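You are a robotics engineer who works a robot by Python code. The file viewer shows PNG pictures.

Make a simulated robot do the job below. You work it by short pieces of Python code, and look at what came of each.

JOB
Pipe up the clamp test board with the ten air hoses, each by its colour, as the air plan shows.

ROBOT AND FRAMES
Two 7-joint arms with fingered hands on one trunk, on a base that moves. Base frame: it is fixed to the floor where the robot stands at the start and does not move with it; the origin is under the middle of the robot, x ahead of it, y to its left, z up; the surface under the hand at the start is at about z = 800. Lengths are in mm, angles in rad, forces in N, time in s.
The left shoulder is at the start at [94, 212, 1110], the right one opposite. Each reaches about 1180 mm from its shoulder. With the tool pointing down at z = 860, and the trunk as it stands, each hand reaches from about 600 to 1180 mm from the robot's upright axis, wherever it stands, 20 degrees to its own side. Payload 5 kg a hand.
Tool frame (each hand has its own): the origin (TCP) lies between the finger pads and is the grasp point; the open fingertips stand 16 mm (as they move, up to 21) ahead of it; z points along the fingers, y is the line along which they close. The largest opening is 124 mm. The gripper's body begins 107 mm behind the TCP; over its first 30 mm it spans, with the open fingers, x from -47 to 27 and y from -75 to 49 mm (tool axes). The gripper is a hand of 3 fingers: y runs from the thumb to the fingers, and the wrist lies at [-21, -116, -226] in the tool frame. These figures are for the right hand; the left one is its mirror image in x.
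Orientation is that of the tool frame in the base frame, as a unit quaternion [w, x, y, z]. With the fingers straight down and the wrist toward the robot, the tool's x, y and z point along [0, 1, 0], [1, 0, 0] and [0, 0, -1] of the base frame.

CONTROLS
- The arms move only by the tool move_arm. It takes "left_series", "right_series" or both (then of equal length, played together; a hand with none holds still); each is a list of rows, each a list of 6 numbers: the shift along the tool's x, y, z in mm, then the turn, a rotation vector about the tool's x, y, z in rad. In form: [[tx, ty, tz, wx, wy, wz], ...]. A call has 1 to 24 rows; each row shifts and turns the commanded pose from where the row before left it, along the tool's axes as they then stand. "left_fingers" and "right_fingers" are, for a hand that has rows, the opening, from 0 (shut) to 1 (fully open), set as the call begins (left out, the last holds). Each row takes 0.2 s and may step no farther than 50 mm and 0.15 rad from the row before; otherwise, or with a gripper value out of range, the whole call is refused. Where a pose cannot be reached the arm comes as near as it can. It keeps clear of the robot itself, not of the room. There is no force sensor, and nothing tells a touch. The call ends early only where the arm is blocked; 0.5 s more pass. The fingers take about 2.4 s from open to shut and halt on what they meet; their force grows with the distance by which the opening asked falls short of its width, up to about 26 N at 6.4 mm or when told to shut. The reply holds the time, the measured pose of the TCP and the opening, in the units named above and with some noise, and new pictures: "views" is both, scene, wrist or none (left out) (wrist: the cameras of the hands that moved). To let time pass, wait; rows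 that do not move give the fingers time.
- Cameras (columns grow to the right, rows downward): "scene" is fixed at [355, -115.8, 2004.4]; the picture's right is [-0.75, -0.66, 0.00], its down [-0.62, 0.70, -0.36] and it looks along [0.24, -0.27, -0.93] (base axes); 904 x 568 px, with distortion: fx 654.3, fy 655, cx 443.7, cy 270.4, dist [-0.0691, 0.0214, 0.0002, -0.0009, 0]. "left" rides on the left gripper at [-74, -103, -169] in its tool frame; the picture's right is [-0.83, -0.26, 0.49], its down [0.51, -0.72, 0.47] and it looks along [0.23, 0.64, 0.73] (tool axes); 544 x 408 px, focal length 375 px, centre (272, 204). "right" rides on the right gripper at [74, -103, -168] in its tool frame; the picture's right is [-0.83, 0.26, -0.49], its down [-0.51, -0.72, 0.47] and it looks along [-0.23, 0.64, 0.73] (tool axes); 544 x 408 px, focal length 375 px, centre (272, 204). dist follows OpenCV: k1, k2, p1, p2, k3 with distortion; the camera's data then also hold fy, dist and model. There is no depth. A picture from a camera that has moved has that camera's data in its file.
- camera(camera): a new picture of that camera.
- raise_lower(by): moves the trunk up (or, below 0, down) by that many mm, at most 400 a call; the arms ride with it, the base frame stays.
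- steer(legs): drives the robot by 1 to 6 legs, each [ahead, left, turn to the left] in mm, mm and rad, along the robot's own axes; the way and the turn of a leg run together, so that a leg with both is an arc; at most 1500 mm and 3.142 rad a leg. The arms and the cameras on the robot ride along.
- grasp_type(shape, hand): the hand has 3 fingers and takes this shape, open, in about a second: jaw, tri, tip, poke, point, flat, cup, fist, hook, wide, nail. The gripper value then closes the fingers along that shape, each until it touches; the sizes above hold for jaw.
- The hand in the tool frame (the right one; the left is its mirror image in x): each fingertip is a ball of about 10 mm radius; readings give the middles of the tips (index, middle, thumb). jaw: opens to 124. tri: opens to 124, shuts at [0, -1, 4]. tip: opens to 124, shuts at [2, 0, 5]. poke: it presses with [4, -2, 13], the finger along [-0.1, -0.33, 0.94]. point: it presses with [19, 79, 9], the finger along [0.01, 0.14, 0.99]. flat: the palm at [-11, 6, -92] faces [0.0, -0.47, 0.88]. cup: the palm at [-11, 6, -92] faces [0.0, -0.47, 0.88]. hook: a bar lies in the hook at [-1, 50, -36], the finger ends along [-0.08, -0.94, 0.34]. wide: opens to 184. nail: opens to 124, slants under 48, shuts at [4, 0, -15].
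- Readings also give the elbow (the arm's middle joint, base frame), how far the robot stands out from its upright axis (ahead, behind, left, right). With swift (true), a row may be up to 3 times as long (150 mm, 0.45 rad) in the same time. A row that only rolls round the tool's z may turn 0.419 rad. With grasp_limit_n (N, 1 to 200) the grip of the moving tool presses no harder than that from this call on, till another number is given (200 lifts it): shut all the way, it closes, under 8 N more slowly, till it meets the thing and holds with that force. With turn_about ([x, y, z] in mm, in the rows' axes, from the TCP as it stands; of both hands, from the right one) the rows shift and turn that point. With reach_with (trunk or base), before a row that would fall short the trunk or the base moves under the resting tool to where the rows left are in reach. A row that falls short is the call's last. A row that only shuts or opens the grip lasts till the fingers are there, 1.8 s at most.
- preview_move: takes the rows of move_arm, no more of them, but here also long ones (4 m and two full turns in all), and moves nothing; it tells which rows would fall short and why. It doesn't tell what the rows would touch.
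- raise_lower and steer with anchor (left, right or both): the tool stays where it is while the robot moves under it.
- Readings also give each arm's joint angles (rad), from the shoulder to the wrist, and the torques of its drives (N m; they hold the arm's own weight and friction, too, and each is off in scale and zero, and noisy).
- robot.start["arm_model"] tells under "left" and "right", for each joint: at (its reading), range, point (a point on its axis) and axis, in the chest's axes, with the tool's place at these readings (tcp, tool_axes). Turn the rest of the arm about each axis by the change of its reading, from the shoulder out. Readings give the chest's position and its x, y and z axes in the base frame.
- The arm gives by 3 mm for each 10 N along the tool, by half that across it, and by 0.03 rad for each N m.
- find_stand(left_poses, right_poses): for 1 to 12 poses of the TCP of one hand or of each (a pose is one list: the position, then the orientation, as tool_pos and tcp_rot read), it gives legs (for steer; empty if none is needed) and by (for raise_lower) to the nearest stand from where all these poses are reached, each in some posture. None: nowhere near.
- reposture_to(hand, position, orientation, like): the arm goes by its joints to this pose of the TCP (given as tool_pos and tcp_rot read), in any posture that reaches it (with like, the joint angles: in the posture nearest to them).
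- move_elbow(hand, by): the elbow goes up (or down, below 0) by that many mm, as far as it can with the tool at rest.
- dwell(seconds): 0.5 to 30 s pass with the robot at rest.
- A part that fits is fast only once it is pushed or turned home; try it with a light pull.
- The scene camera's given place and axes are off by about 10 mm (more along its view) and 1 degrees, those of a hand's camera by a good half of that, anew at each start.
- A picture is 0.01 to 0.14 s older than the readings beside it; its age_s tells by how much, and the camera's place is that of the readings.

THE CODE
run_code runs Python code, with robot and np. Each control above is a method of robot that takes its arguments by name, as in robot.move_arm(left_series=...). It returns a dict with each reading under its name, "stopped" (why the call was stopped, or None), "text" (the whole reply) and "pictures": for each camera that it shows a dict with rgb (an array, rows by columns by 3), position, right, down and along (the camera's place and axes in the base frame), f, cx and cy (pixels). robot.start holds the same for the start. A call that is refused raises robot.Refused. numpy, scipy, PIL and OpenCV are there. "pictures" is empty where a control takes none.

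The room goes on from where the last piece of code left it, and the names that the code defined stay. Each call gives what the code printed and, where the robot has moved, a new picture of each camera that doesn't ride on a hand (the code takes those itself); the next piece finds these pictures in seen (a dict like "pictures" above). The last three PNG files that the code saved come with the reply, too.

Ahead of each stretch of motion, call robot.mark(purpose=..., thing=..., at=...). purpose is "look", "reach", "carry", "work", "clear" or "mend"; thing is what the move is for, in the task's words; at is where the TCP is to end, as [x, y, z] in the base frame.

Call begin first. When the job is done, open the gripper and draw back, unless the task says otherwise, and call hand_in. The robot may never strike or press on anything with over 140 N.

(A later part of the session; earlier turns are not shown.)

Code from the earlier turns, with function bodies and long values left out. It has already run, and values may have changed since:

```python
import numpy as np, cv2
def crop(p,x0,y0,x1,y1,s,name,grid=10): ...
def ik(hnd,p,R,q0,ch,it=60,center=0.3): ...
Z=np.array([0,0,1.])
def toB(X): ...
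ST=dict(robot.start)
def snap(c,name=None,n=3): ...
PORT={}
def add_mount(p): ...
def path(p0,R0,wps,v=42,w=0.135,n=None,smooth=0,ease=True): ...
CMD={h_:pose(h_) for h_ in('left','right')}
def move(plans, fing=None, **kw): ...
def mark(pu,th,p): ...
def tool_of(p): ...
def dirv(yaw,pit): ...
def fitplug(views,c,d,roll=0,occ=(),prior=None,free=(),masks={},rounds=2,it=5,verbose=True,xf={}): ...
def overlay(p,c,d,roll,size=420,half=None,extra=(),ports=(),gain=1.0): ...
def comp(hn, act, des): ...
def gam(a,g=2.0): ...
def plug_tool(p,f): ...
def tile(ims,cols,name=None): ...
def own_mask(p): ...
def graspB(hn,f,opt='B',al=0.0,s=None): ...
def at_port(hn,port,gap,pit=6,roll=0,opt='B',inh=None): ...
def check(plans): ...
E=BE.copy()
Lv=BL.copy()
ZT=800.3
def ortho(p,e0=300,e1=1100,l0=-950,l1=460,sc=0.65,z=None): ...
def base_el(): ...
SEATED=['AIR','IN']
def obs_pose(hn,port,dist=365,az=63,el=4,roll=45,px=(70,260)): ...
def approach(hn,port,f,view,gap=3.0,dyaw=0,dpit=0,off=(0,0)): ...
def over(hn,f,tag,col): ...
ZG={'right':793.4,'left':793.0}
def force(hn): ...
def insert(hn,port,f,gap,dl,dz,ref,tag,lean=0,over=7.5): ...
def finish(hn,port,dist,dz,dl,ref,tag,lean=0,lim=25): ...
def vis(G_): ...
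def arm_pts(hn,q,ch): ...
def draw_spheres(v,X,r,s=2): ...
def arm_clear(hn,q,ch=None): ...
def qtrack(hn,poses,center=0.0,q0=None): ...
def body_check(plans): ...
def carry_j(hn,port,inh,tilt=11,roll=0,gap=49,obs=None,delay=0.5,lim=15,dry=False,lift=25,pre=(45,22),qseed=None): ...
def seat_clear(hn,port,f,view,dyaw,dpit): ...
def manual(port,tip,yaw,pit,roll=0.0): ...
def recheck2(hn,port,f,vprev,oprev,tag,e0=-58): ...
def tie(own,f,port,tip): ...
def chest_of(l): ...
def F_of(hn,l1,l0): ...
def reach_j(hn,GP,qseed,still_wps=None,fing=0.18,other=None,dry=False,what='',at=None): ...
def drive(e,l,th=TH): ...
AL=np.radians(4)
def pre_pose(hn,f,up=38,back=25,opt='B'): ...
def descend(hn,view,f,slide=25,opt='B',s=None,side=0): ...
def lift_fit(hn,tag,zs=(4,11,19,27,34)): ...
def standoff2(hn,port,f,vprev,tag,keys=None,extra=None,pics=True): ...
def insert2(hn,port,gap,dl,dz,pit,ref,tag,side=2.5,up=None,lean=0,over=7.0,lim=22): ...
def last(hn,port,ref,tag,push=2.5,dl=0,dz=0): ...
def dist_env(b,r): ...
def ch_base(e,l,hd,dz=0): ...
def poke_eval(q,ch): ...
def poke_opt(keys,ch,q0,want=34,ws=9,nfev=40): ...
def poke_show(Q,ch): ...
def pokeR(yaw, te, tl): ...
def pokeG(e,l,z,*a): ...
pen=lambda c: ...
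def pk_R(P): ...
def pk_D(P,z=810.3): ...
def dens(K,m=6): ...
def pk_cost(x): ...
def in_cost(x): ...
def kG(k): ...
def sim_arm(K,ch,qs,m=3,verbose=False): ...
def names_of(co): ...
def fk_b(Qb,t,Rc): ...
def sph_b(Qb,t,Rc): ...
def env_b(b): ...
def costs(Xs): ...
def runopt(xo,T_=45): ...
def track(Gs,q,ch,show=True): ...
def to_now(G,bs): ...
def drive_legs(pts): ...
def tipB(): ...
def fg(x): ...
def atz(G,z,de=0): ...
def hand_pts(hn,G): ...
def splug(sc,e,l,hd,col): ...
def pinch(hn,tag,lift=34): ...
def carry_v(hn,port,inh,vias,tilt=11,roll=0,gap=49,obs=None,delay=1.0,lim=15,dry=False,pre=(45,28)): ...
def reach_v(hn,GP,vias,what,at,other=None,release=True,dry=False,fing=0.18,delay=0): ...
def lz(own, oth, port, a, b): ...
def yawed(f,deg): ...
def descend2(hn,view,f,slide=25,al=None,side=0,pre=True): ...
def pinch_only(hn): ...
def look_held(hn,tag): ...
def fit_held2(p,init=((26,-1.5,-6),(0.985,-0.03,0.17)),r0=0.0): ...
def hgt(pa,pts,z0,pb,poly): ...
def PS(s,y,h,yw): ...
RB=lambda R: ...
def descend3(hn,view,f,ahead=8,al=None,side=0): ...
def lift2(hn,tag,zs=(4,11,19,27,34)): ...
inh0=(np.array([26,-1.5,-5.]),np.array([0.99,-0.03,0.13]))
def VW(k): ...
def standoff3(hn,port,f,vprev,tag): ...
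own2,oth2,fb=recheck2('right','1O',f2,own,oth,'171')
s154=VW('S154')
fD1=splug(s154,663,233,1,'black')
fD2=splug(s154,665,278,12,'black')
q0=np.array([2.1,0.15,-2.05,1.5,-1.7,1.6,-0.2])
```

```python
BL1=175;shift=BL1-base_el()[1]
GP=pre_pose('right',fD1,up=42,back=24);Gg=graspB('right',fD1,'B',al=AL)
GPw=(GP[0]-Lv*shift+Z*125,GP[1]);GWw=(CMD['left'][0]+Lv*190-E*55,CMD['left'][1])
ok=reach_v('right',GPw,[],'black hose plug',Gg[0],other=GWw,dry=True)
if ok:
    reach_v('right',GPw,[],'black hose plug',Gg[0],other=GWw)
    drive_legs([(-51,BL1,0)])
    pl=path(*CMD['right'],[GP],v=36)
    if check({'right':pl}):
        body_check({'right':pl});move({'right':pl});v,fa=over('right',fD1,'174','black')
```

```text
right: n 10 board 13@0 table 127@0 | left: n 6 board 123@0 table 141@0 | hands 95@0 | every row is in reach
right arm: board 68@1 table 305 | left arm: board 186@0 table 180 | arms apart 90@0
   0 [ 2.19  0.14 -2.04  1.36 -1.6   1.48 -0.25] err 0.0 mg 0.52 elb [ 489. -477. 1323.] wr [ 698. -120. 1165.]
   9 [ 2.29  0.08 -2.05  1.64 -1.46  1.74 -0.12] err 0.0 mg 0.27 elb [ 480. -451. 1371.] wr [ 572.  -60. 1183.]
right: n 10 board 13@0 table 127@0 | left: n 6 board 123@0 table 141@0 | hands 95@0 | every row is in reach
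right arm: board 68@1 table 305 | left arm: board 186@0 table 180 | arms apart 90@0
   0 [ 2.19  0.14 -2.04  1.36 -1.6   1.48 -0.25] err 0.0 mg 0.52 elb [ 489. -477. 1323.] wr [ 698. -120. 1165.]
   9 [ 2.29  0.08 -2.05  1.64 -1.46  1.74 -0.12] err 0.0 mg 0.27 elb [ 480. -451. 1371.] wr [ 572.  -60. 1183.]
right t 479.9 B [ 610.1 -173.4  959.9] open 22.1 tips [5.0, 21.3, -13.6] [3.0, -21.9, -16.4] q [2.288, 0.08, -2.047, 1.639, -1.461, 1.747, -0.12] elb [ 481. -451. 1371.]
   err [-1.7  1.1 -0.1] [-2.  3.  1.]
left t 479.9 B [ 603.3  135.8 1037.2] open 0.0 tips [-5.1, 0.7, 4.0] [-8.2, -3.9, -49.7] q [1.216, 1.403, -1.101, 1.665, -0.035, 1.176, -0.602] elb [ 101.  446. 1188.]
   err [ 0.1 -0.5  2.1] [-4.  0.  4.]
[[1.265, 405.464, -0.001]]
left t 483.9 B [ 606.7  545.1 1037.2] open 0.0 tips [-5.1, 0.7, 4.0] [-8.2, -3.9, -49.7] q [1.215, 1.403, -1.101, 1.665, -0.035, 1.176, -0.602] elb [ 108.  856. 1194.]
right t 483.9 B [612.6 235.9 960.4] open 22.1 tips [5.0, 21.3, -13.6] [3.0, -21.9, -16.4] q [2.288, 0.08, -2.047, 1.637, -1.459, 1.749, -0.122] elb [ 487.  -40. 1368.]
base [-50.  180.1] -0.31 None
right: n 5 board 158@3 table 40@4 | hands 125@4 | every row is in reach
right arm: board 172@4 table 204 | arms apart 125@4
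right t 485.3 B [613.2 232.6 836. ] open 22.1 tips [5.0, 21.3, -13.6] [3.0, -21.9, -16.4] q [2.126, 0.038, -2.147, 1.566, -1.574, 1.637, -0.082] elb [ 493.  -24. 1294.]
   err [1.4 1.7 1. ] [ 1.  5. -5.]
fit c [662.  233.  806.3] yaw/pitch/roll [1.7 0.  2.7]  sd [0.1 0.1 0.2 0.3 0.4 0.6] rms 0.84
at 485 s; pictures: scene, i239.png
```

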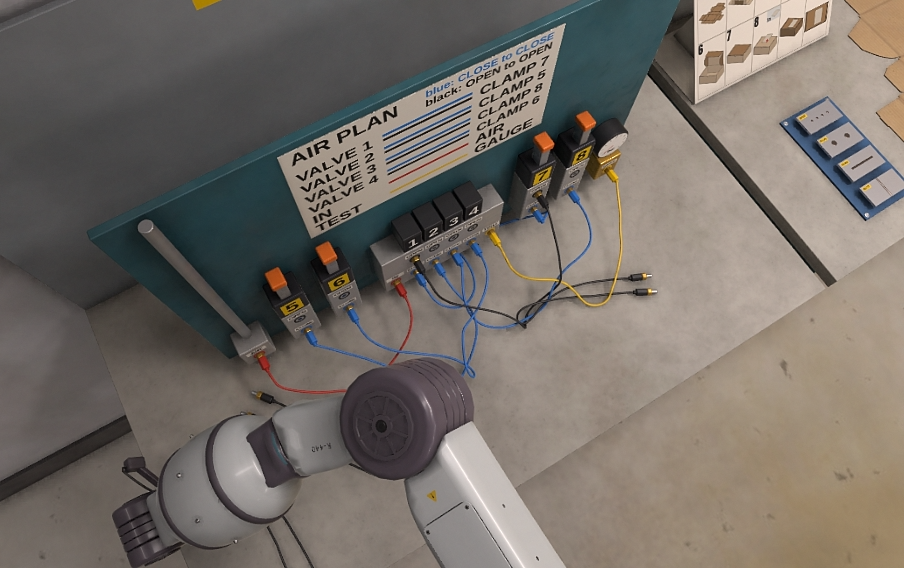

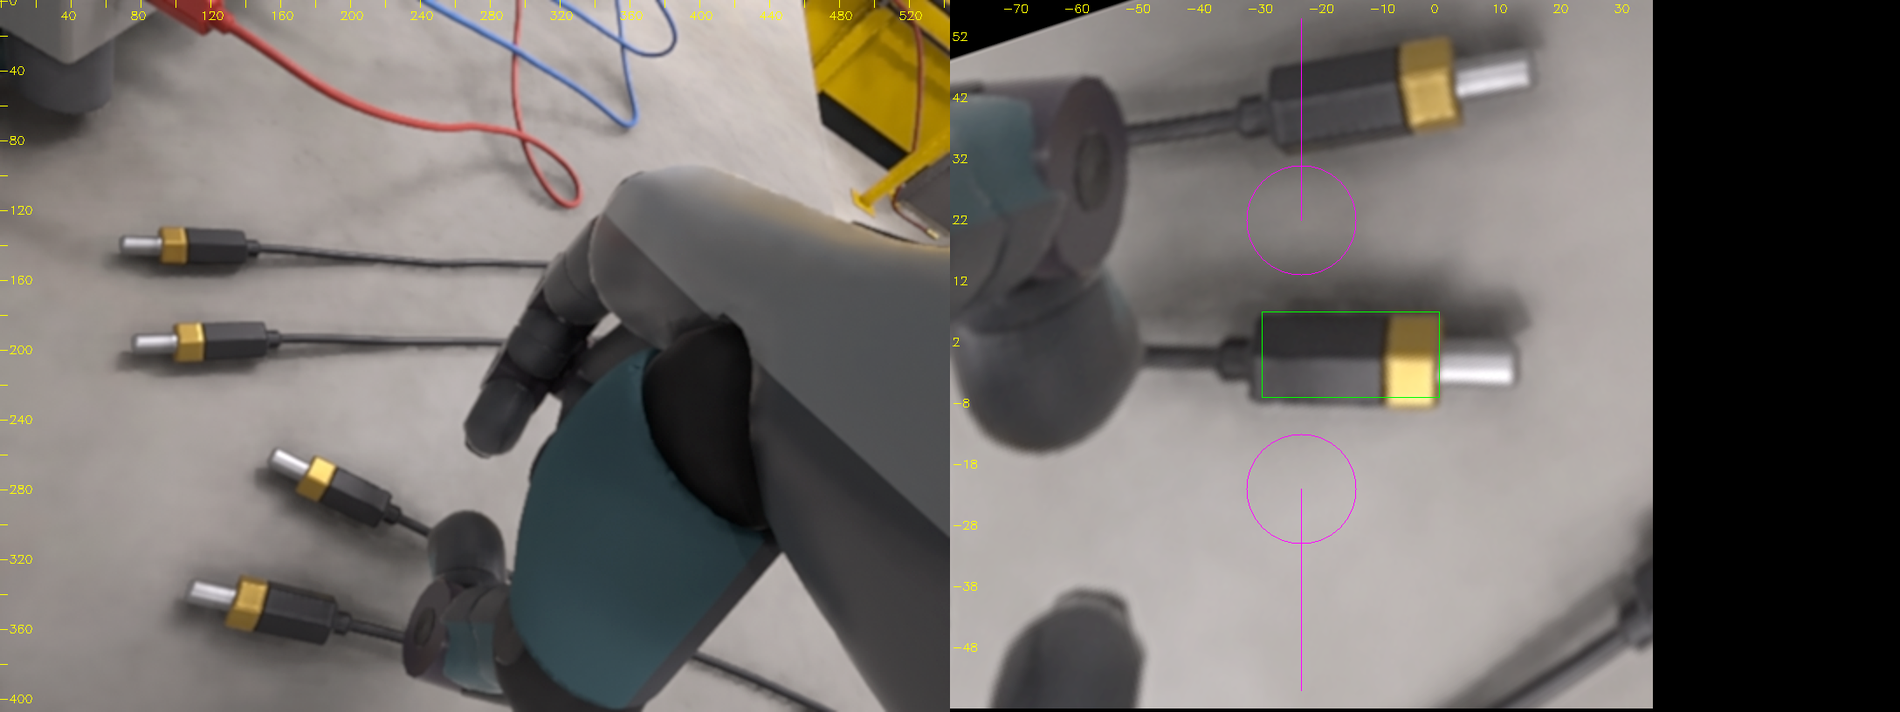

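```python
def descend4(hn,view,f,slide=24,al=None,side=0,hs=3.2):
    al=AL if al is None else al
    G_=graspB(hn,f,'B',al=al);dz=G_[0][2]-graspB(hn,f,'B')[0][2];g=comp(hn,tool_of(view),G_);dh=dirv(np.arctan2(f[1][1],f[1][0]),0);g=(np.r_[g[0][:2],ZG[hn]+dz]+np.cross(Z,dh)*side,g[1])
    p,R=CMD[hn];n=max(1,int(round((p[2]-g[0][2]-9)/16)));rows=path(p,R,[(g[0]+Z*9-dh*slide,g[1])],n=n,ease=False)
    rows+=[(g[0]+Z*(hs+1)-dh*slide,g[1]),(g[0]+Z*hs-dh*slide*.72,g[1]),(g[0]+Z*(hs-.7)-dh*slide*.38,g[1]),(g[0]+Z*1.2-dh*2,g[1]),g]
    move({hn:rows});print('  down z',round(ST[hn+'_tool_pos'][2]-dz,1),'dz',round(dz,2));return ST[hn+'_tool_pos'][2]-dz<797.3
def peek(hn,f,tag):
    v=snap(hn,'R'+tag,n=5);add_mount(v)
    fb=fitplug([v],*f,prior=lambda c,d,ro:[(c[2]-ZT-6.1)/0.2,d[2]/0.01],masks={hn:own_mask(v)},rounds=3);print(np.round(plug_tool(v,fb),2))
    tile([gam(crop(v,0,0,544,408,2,None,20),1.2),overlay(v,*fb,size=760,half=45,gain=1.3)],2);return v,fb
okd=descend4('right',v,fa,slide=24,side=-1.5)
v,fb3=peek('right',fa,'175')
```

```text
right t 487.1 B [635.  227.9 794.5] open 22.5 tips [5.2, 21.0, -14.9] [2.7, -22.4, -16.7] q [2.039, 0.037, -2.135, 1.473, -1.665, 1.642, -0.129] elb [ 495.  -21. 1250.]
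   err [-0.4 -0.8  1.3] [ 1. -1. -2.]
  down z 794.7 dz -0.24
fit c [662.3 232.4 806.2] yaw/pitch/roll [2.  0.6 6.3]  sd [0.1 0.1 0.2 0.3 0.4 0.8] rms 0.97
[[27.82 -3.48 -9.8 ]
 [ 1.   -0.01  0.06]]
at 487 s; pictures: scene, i240.png
```

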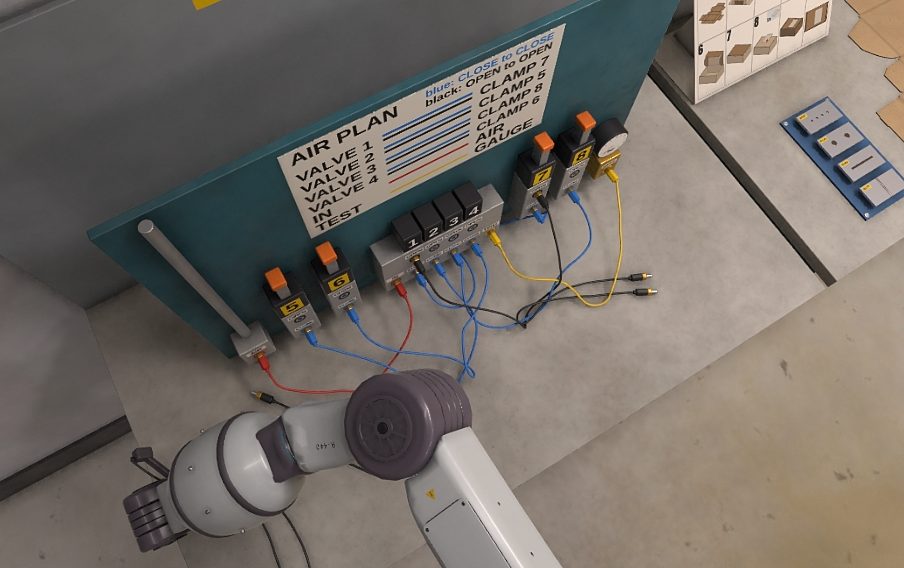

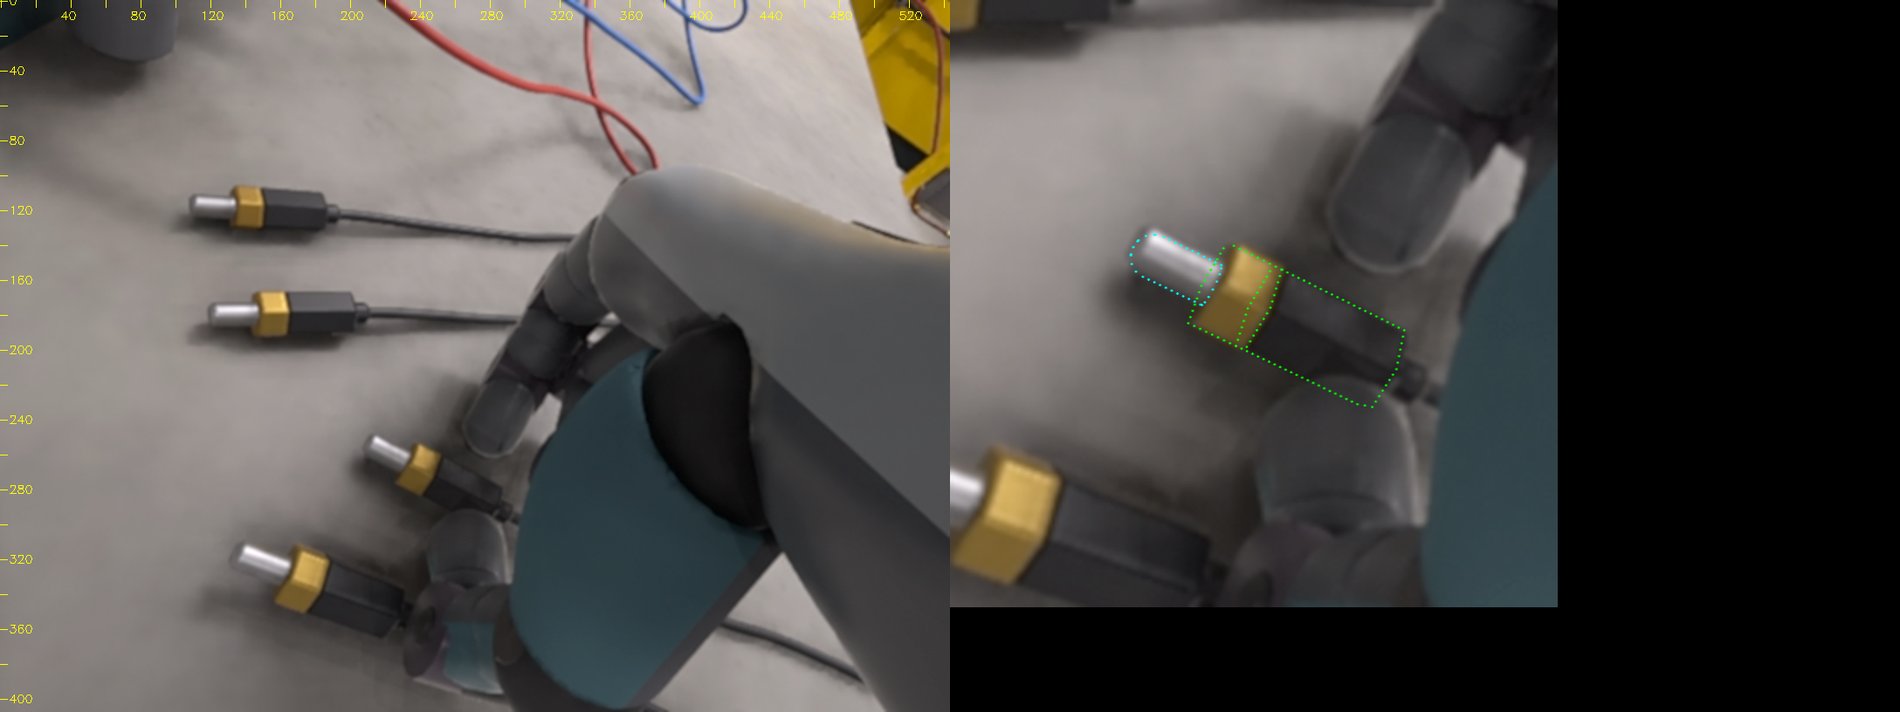

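```python
if pinch_only('right'):
    mark('carry','black hose plug to CLAMP 5 OPEN',PORT['5O']-E*20);v,fh=lift2('right','176');inh=plug_tool(v,fh)
    GO=obs_pose('left','5O',el=4);vias=[(615,160,905,0.3),(630,70,965,0.8)]
    r=carry_v('right','5O',inh,vias,tilt=12,roll=-21,obs=GO,delay=3,dry=True)
else: v,fh=look_held('right','176')
```

```text
right t 488.9 B [634.9 228.3 794.9] open 9.9 tips [6.0, 13.7, -15.4] [3.0, -16.4, -17.1] q [2.039, 0.037, -2.135, 1.473, -1.665, 1.641, -0.129] elb [ 495.  -21. 1250.]
   err [-0.5 -0.4  1.7] [ 1. -1. -2.]
  tips apart 30.1
right t 490.4 B [636.4 226.5 826.7] open 9.5 tips [6.0, 13.7, -15.4] [3.0, -16.4, -17.1] q [2.08, 0.054, -2.108, 1.508, -1.641, 1.67, -0.134] elb [ 496.  -31. 1269.]
   err [ 1.1 -2.2 -0.5] [ 1. -1. -2.]
fit c [662.2 231.7 836.8] yaw/pitch/roll [ 7.3 -2.8 -3.2]  sd [0.2 0.2 0.4 0.4 0.6 1. ] rms 0.82
  tool: c [26.4 -3.1 -7. ] d [ 0.99 -0.1   0.12] | index [-14.7   5.8 -22.8] thumb [ 15.6   7.2 -23.1]
plug pitch 5.0 | seated board 8.2(#19,box0) table 122(#1) (np.float64(43.0), '5C', 0) cam e 805.6
right: n 9 board 46@8 table 54@0 | left: n 15 board 131@14 table 141@14 | hands 79@14 | every row is in reach
right arm: board 85@11 table 220 | left arm: board 282@14 table 179 | arms apart 79@14
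[121.8, 130.4, 138.5, 140.2, 128.9, 106.1, 79.8, 57.8]
   0 [ 2.12  0.11 -2.09  1.59 -1.63  1.67 -0.11] err 0.0 mg 0.34 elb [ 495.  -59. 1288.] wr [ 587.  319. 1075.]
   8 [ 2.21  0.57 -2.03  1.72 -1.7   1.41 -0.27] err 0.0 mg 0.53 elb [ 430. -269. 1323.] wr [ 656.   79. 1168.]
at 490 s; pictures: scene, i241.png
```

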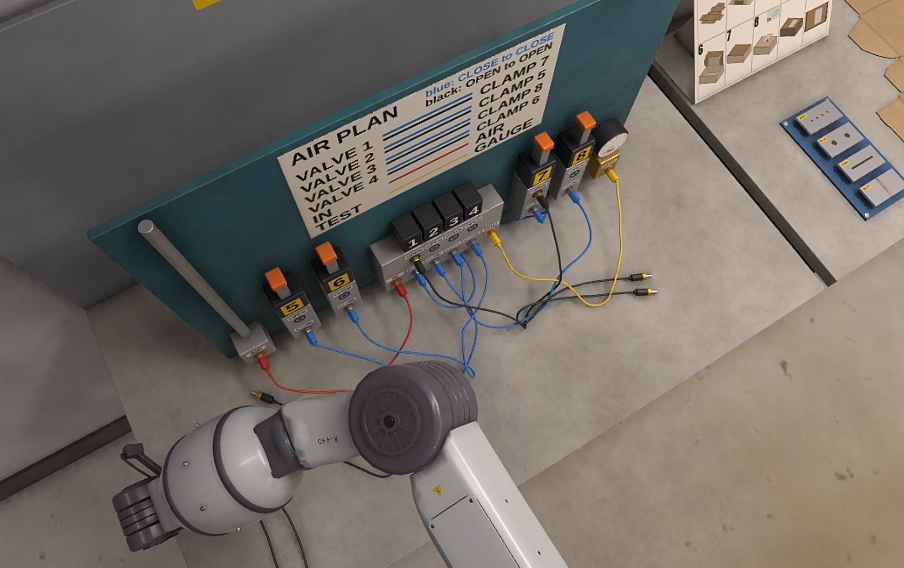

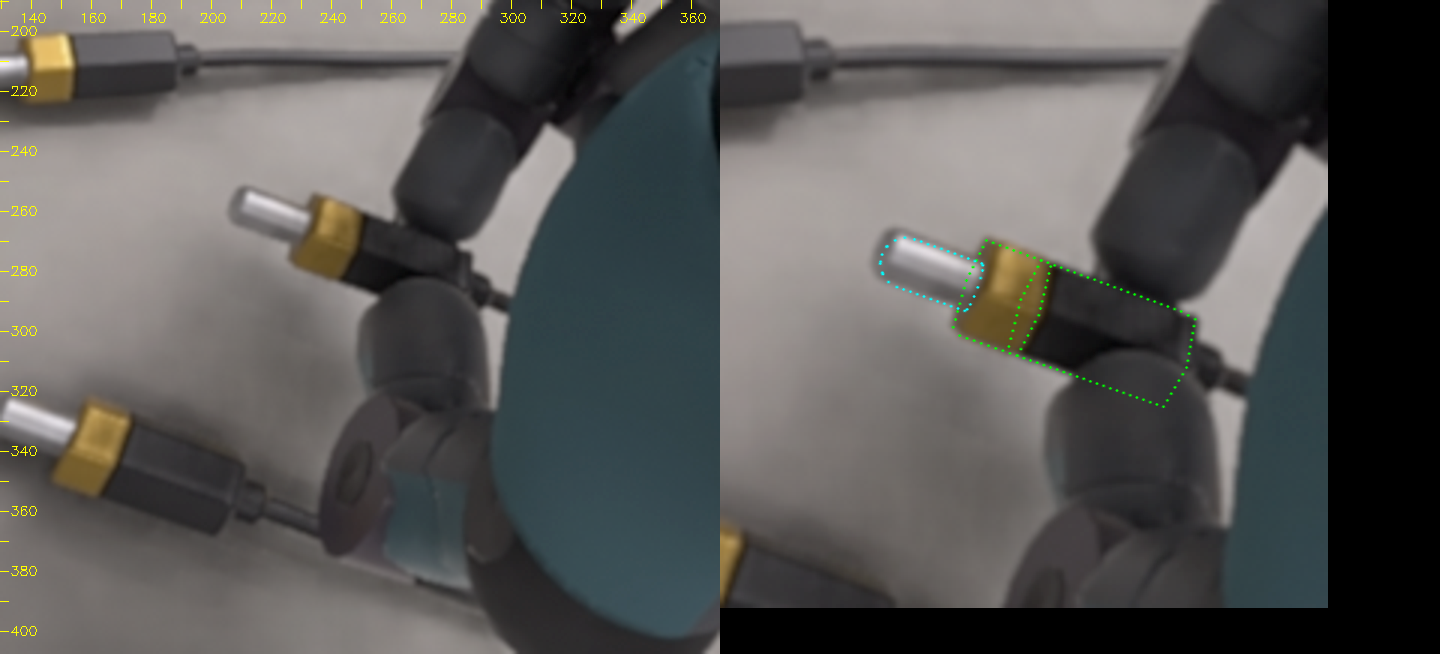

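```python
r=carry_v('right','5O',inh,vias,tilt=12,roll=-21,obs=GO,delay=0)
own,oth,f2=standoff3('right','5O',fh,v,'177')
```

```text
plug pitch 5.0 | seated board 8.2(#19,box0) table 122(#1) (np.float64(43.0), '5C', 0) cam e 805.6
right: n 9 board 46@8 table 54@0 | left: n 12 board 131@11 table 141@11 | hands 79@11 | every row is in reach
right arm: board 85@11 table 220 | left arm: board 282@11 table 179 | arms apart 79@11
[121.8, 130.4, 138.5, 140.2, 128.9, 106.1, 79.8, 57.8]
   0 [ 2.12  0.11 -2.09  1.59 -1.63  1.67 -0.11] err 0.0 mg 0.34 elb [ 495.  -59. 1288.] wr [ 587.  319. 1075.]
   8 [ 2.21  0.57 -2.03  1.72 -1.7   1.41 -0.27] err 0.0 mg 0.53 elb [ 430. -269. 1323.] wr [ 656.   79. 1168.]
right t 493.2 B [716.2  46.  922.2] open 5.0 tips [6.3, 12.5, -13.7] [3.7, -15.2, -15.5] q [2.211, 0.579, -2.025, 1.717, -1.702, 1.408, -0.272] elb [ 428. -267. 1322.]
   err [ 0.7 -0.3 -0.2] [ 0. -1. -1.]
left t 493.2 B [ 658.9  171.1 1033.3] open 0.0 tips [-5.1, 0.7, 4.0] [-8.2, -3.9, -49.7] q [1.4, 0.909, -1.243, 1.897, -0.332, 0.48, -0.356] elb [ 287.  750. 1078.]
   err [ 0.7 -0.3 -1.8] [-5. -1.  2.]
R177 5O [-3.1  1.9] 0.31; 6O [-2.8  1.3] 0.30
R177 ['5O', '6O'] dv [-0.8 -1.   0.1 -1.1  1.5 -1.1] res 0.04
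L177 5O [-0.7 -0.5] 0.44
L177 ['5O'] dv [ 0.3  0.1 -0.   0.1 -0.   0.9] res 0.01
fit c [741.4  43.8 933.8] yaw/pitch/roll [-1.5  4.4 20.7]  sd [0.  0.  0.1 0.2 0.4 0.7] rms 1.08
  tip rel. port [-35.    0.2  -0.7] r0 17.0
  tool: c [27.5 -3.3 -5.9] d [ 0.99 -0.07  0.12] | index [-15.2  -0.3 -23. ] thumb [ 10.2  11.1 -23.9]
at 493 s; pictures: scene, i242.png, i243.png, i244.png
```

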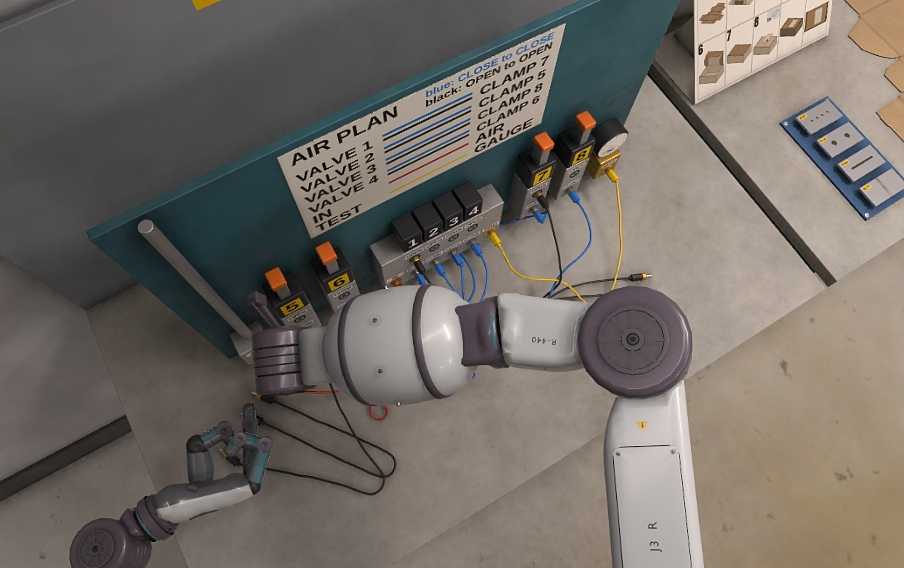

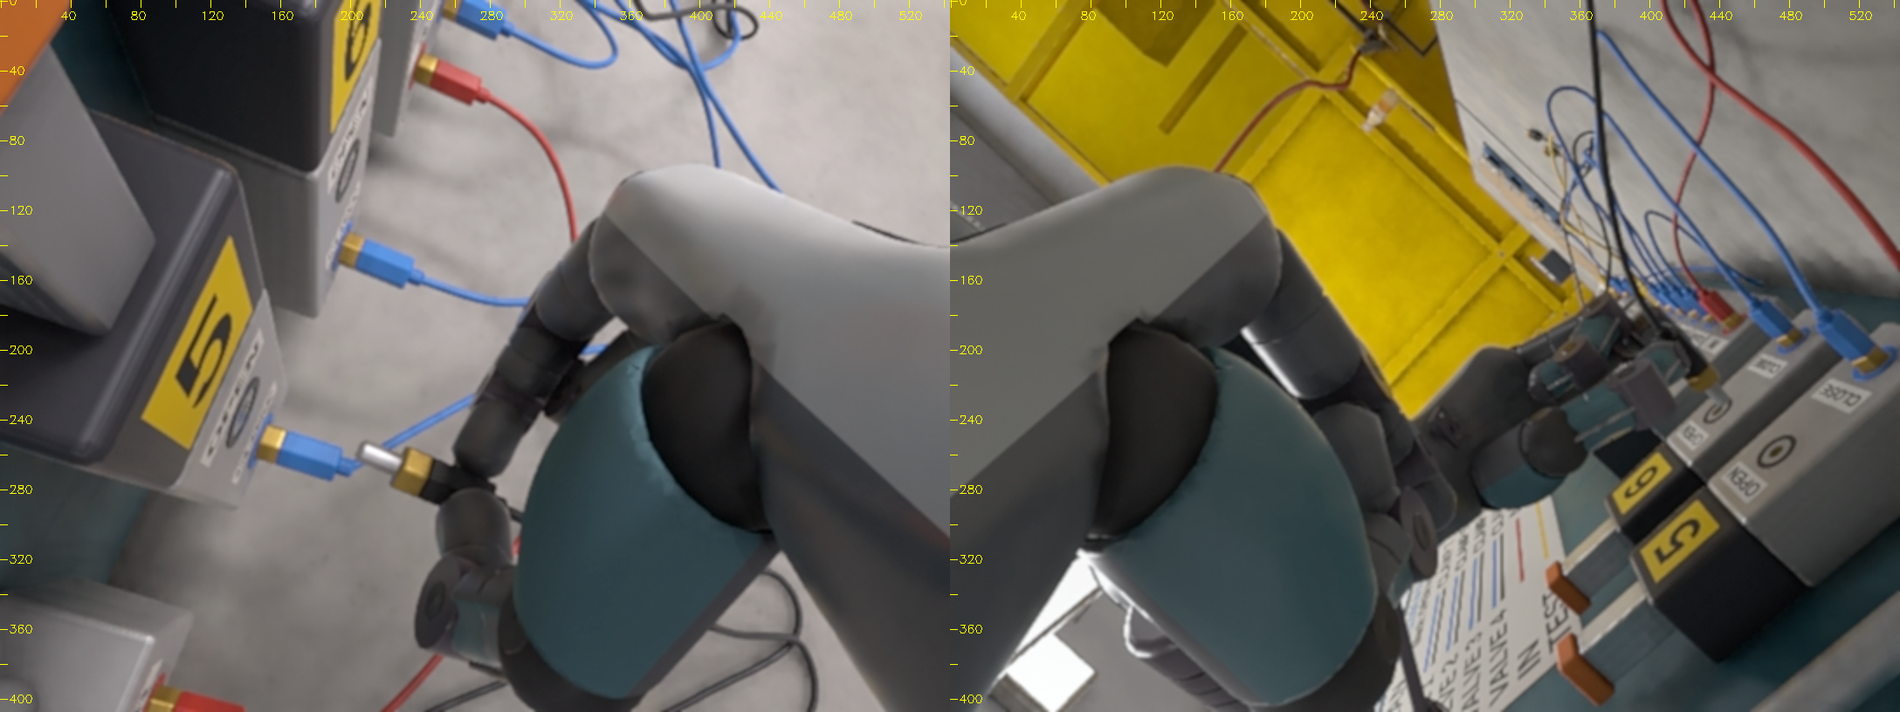

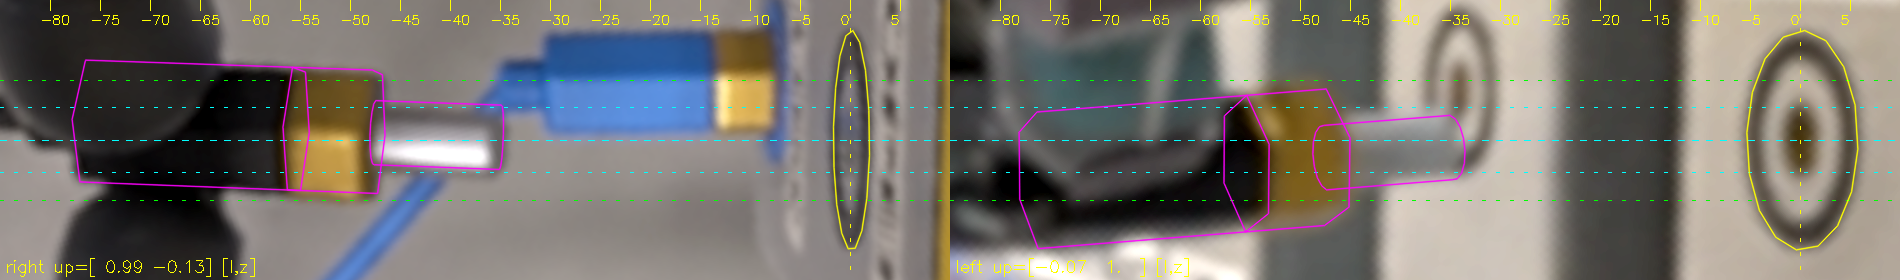

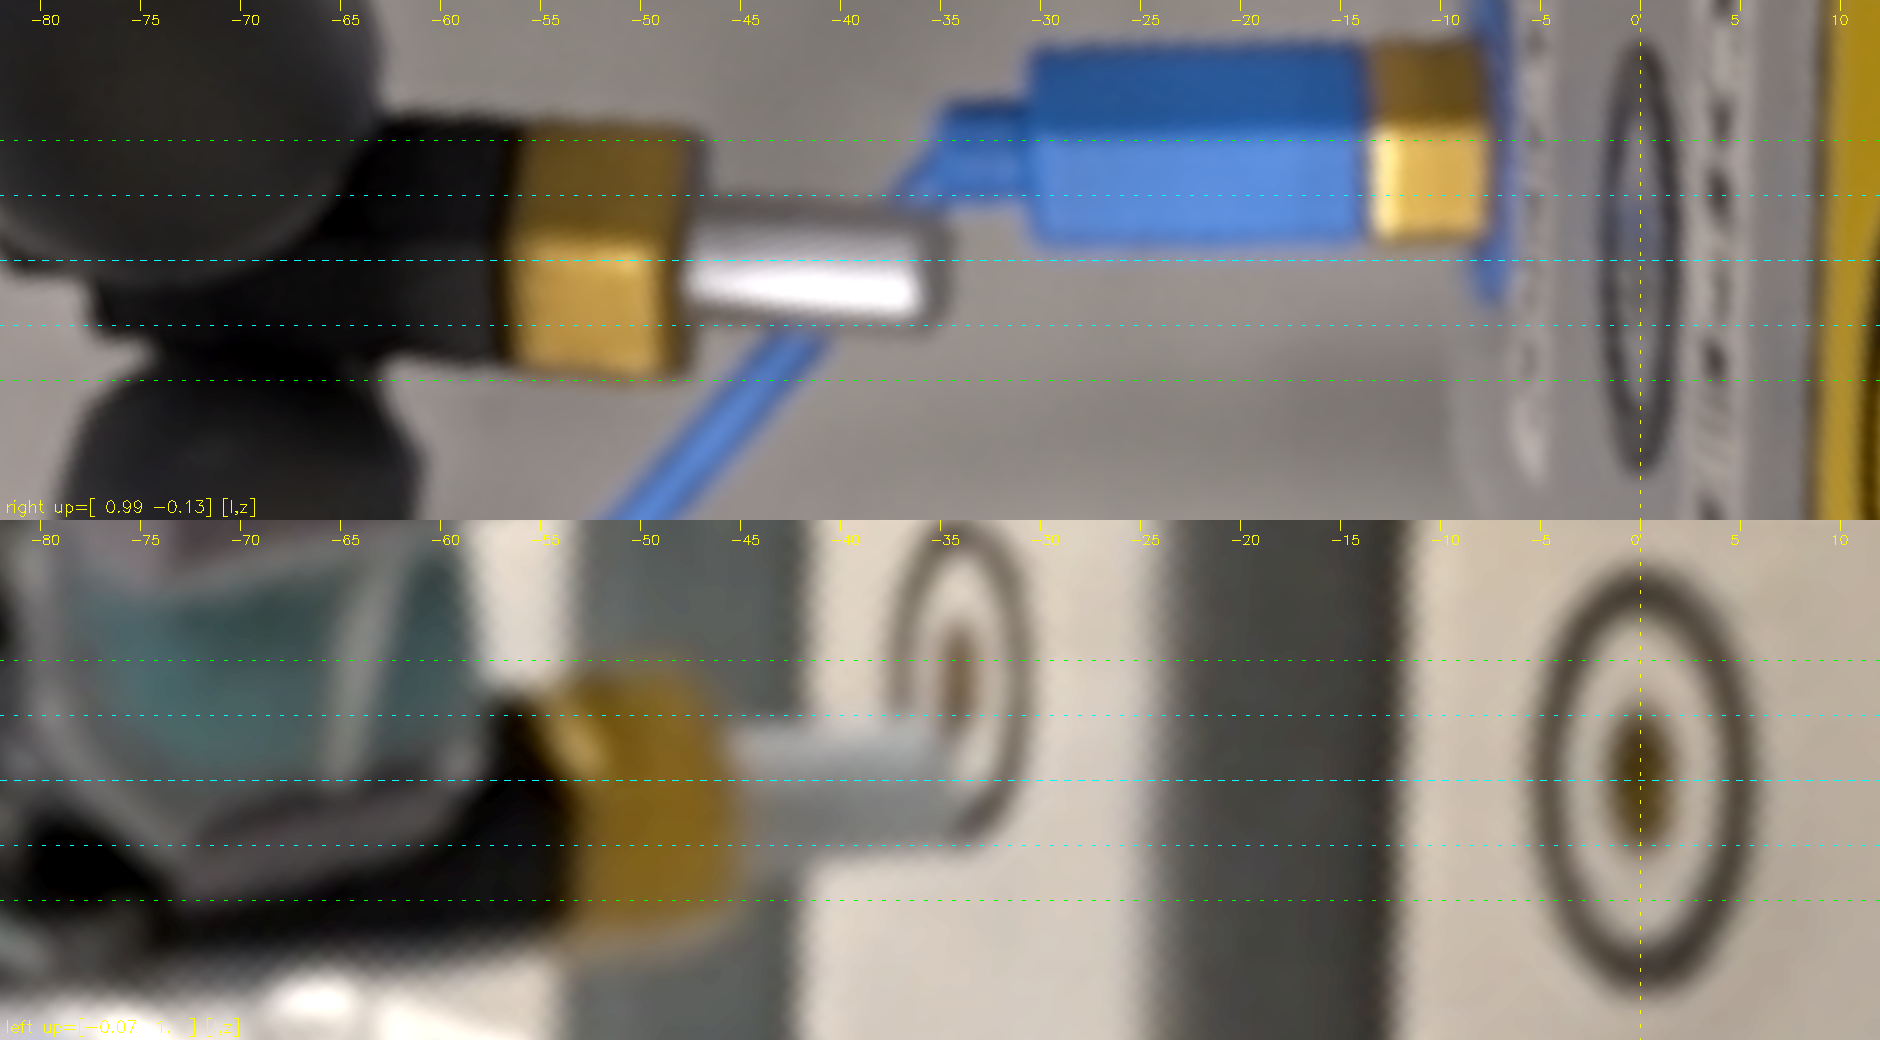

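```python
l_,z_=lz(own,oth,'5O',-0.7,-0.2)
f2=manual('5O',(-34.6,l_,z_),-2.8,4.7,f2[2])
seat_clear('right','5O',f2,own,1.2,-0.8)
approach('right','5O',f2,own,gap=6.0,dyaw=1.2,dpit=-0.8,off=(0,-0.4))
own2,oth2,fb=recheck2('right','5O',f2,own,oth,'178');oth2['mate']=own2
```

```text
l,z [-0.74 -0.26]
seated: board 7.7(#19,box0) table 122(#1) (np.float64(42.9), '5C', 0) cam e 806.1
right t 494.5 B [744.   46.4 922.9] open 5.0 tips [6.3, 12.5, -13.7] [3.7, -15.2, -15.5] q [2.196, 0.55, -2.012, 1.623, -1.684, 1.408, -0.356] elb [ 435. -257. 1316.]
   err [0.2 0.1 0.1] [-4. -2. -3.]
  by readings [-7.1 -1.6  1.6]
  watcher shift [ 0.56 -0.53] 2262 hand de,dz [ 1.14 -0.95] corr 0.79
  ring edge-on e,y,contrast [-1.2  -0.6   0.35]
at 495 s; pictures: scene, i245.png
```

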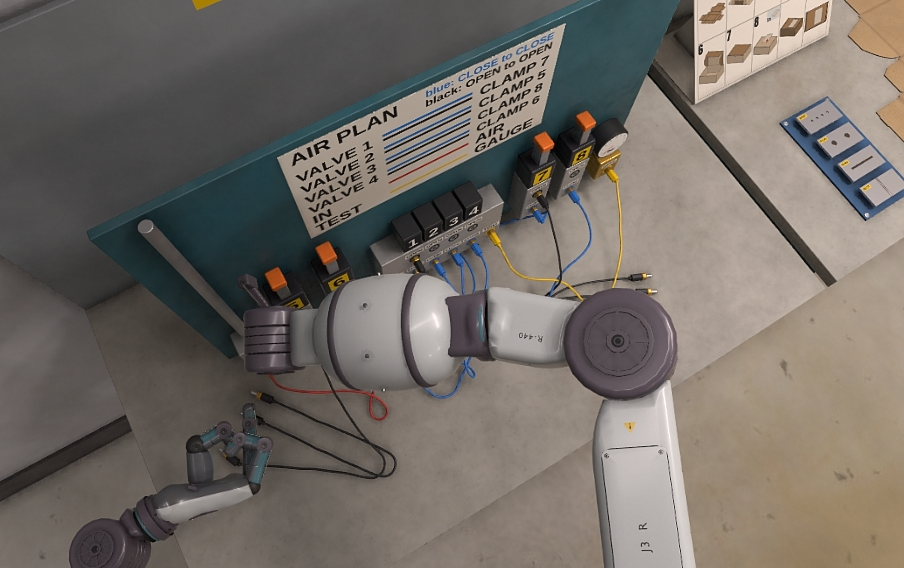

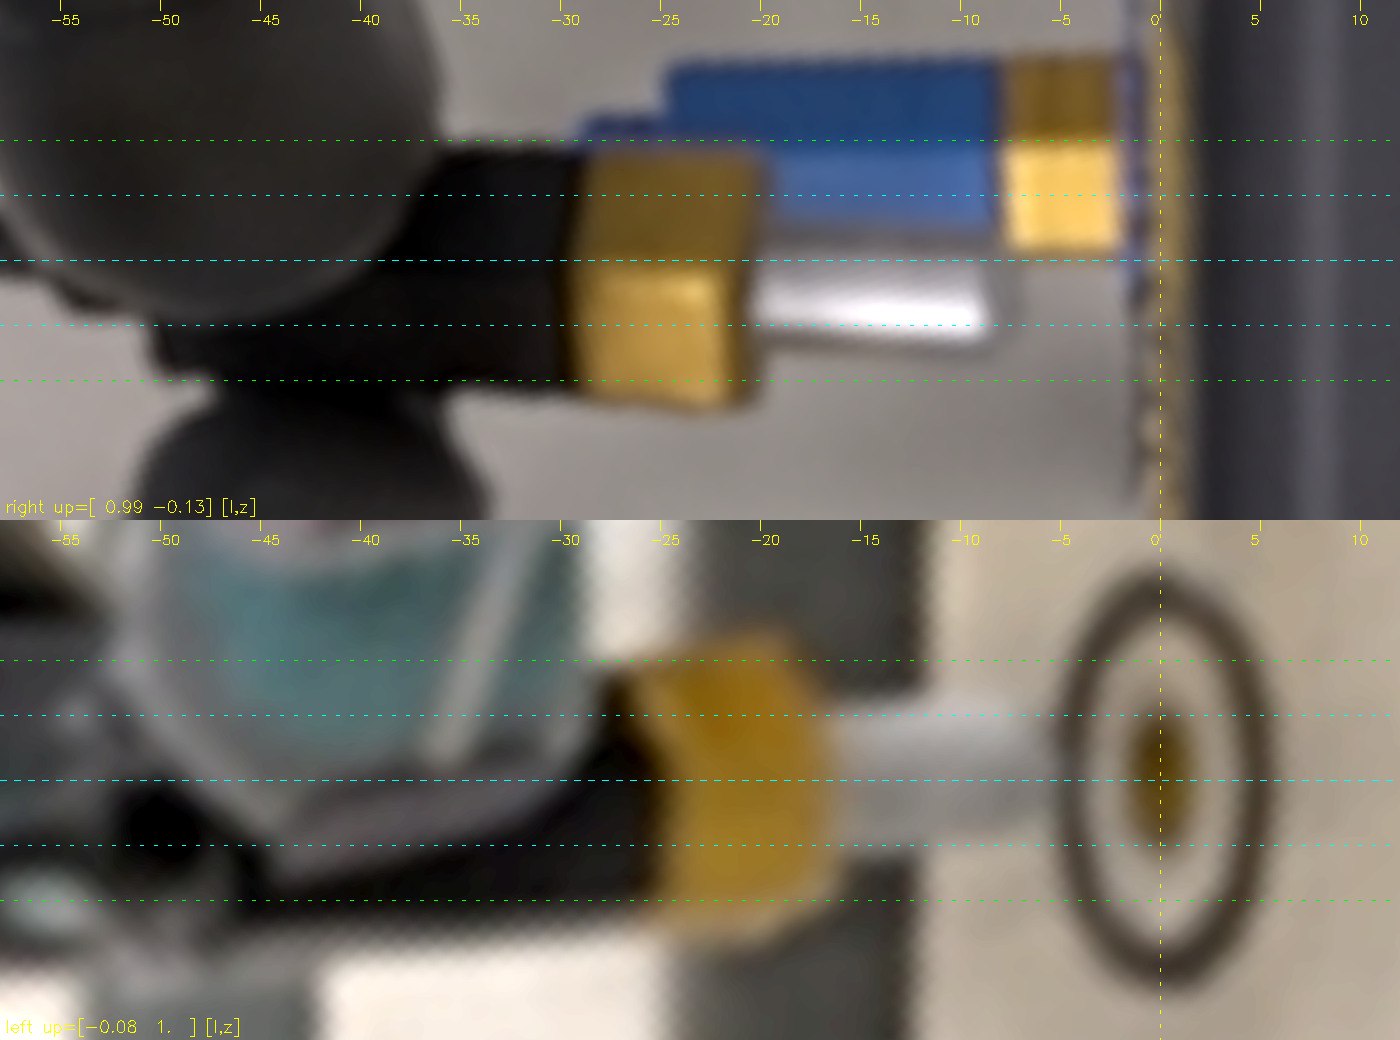

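```python
insert2('right','5O',5.8,1.1,-0.7,4.0,oth2,'179',side=1.2,over=9.0)
```

```text
right t 495.7 B [753.   46.6 921.7] open 5.0 tips [6.3, 12.5, -13.7] [3.7, -15.2, -15.5] q [2.189, 0.538, -2.007, 1.59, -1.682, 1.407, -0.375] elb [ 441. -252. 1315.]
   err [-2.1 -1.2 -0.8] [-4. -2. -3.]
hand pushes with [ 2.4  0.6 -0.2] res [-0.  -0.2 -0.2  1.3  0.7 -0.1  2.7] | full [ 6.5  0.5 -0.4] [-0.11  0.9   0.09]
right t 497.0 B [767.8  46.1 924.8] open 3.7 tips [6.3, 12.5, -13.7] [-0.6, -13.6, -17.1] q [2.18, 0.518, -2.0, 1.539, -1.676, 1.408, -0.403] elb [ 445. -244. 1314.]
   err [-4.6 -2.4  1. ] [-1. -1. -7.]
hand pushes with [15.6  4.8 -0.5] res [-0.7  0.5  0.7  1.9  0.5 -0.   2.8] | full [22.6  6.1 -1.2] [-0.45  1.61 -0.1 ]
  camera e 811.3
at 497 s; pictures: scene, i246.png
```

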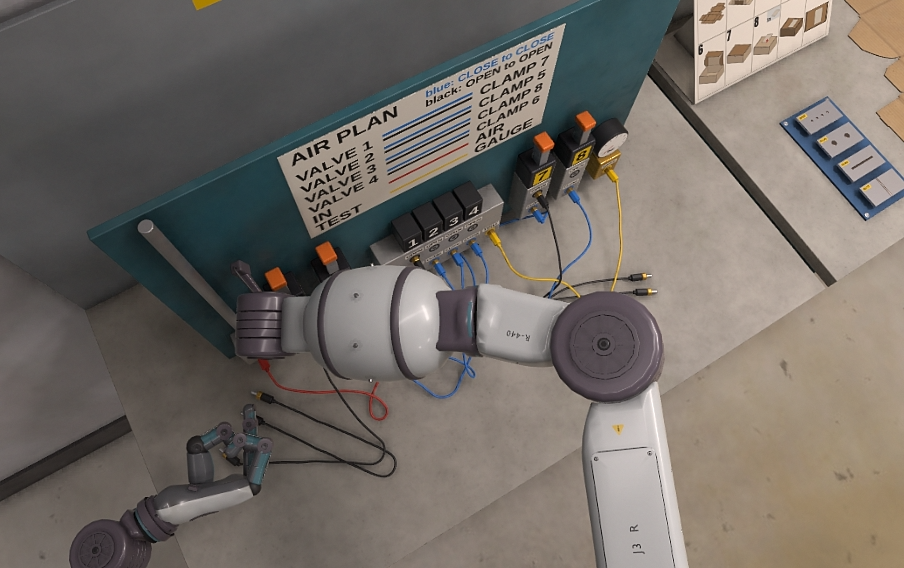

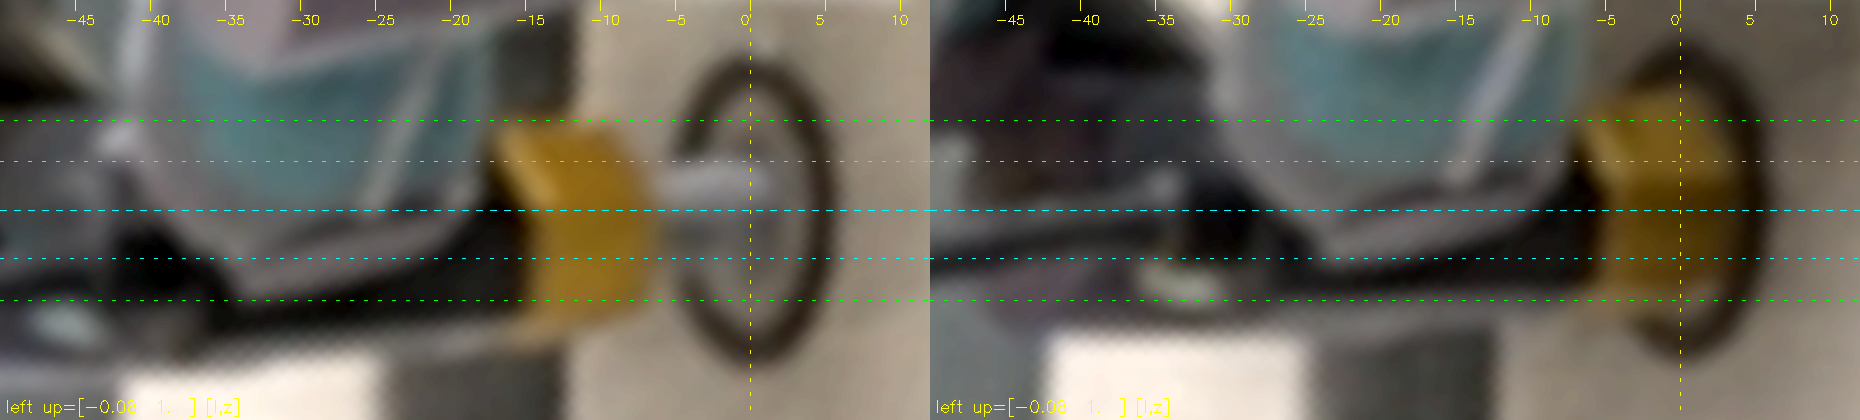

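```python
last('right','5O',oth2,'180',push=0)
SEATED.append('5O')
sc=snap('scene','S180',n=5);tile([gam(ortho(sc,440,820,-40,400,sc=2.4),1.3),gam(crop(sc,200,430,290,500,10,None,10),1.4)],2)
```

```text
right t 498.0 B [766.   46.  926.6] open 3.6 tips [6.3, 12.5, -13.7] [1.9, -14.3, -15.6] q [2.203, 0.52, -2.028, 1.562, -1.663, 1.393, -0.389] elb [ 443. -245. 1321.]
   err [ 4.6 -2.6  2.8] [ 1. -7. -4.]
hand pushes with [-8.   2.6  0.2] res [-0.6 -0.2  0.6  0.7  0.8  0.1  2.4] | full [-6.   1.8  0.2] [0.08 0.37 0.19]
at 498 s; pictures: scene, i247.png, i248.png
```

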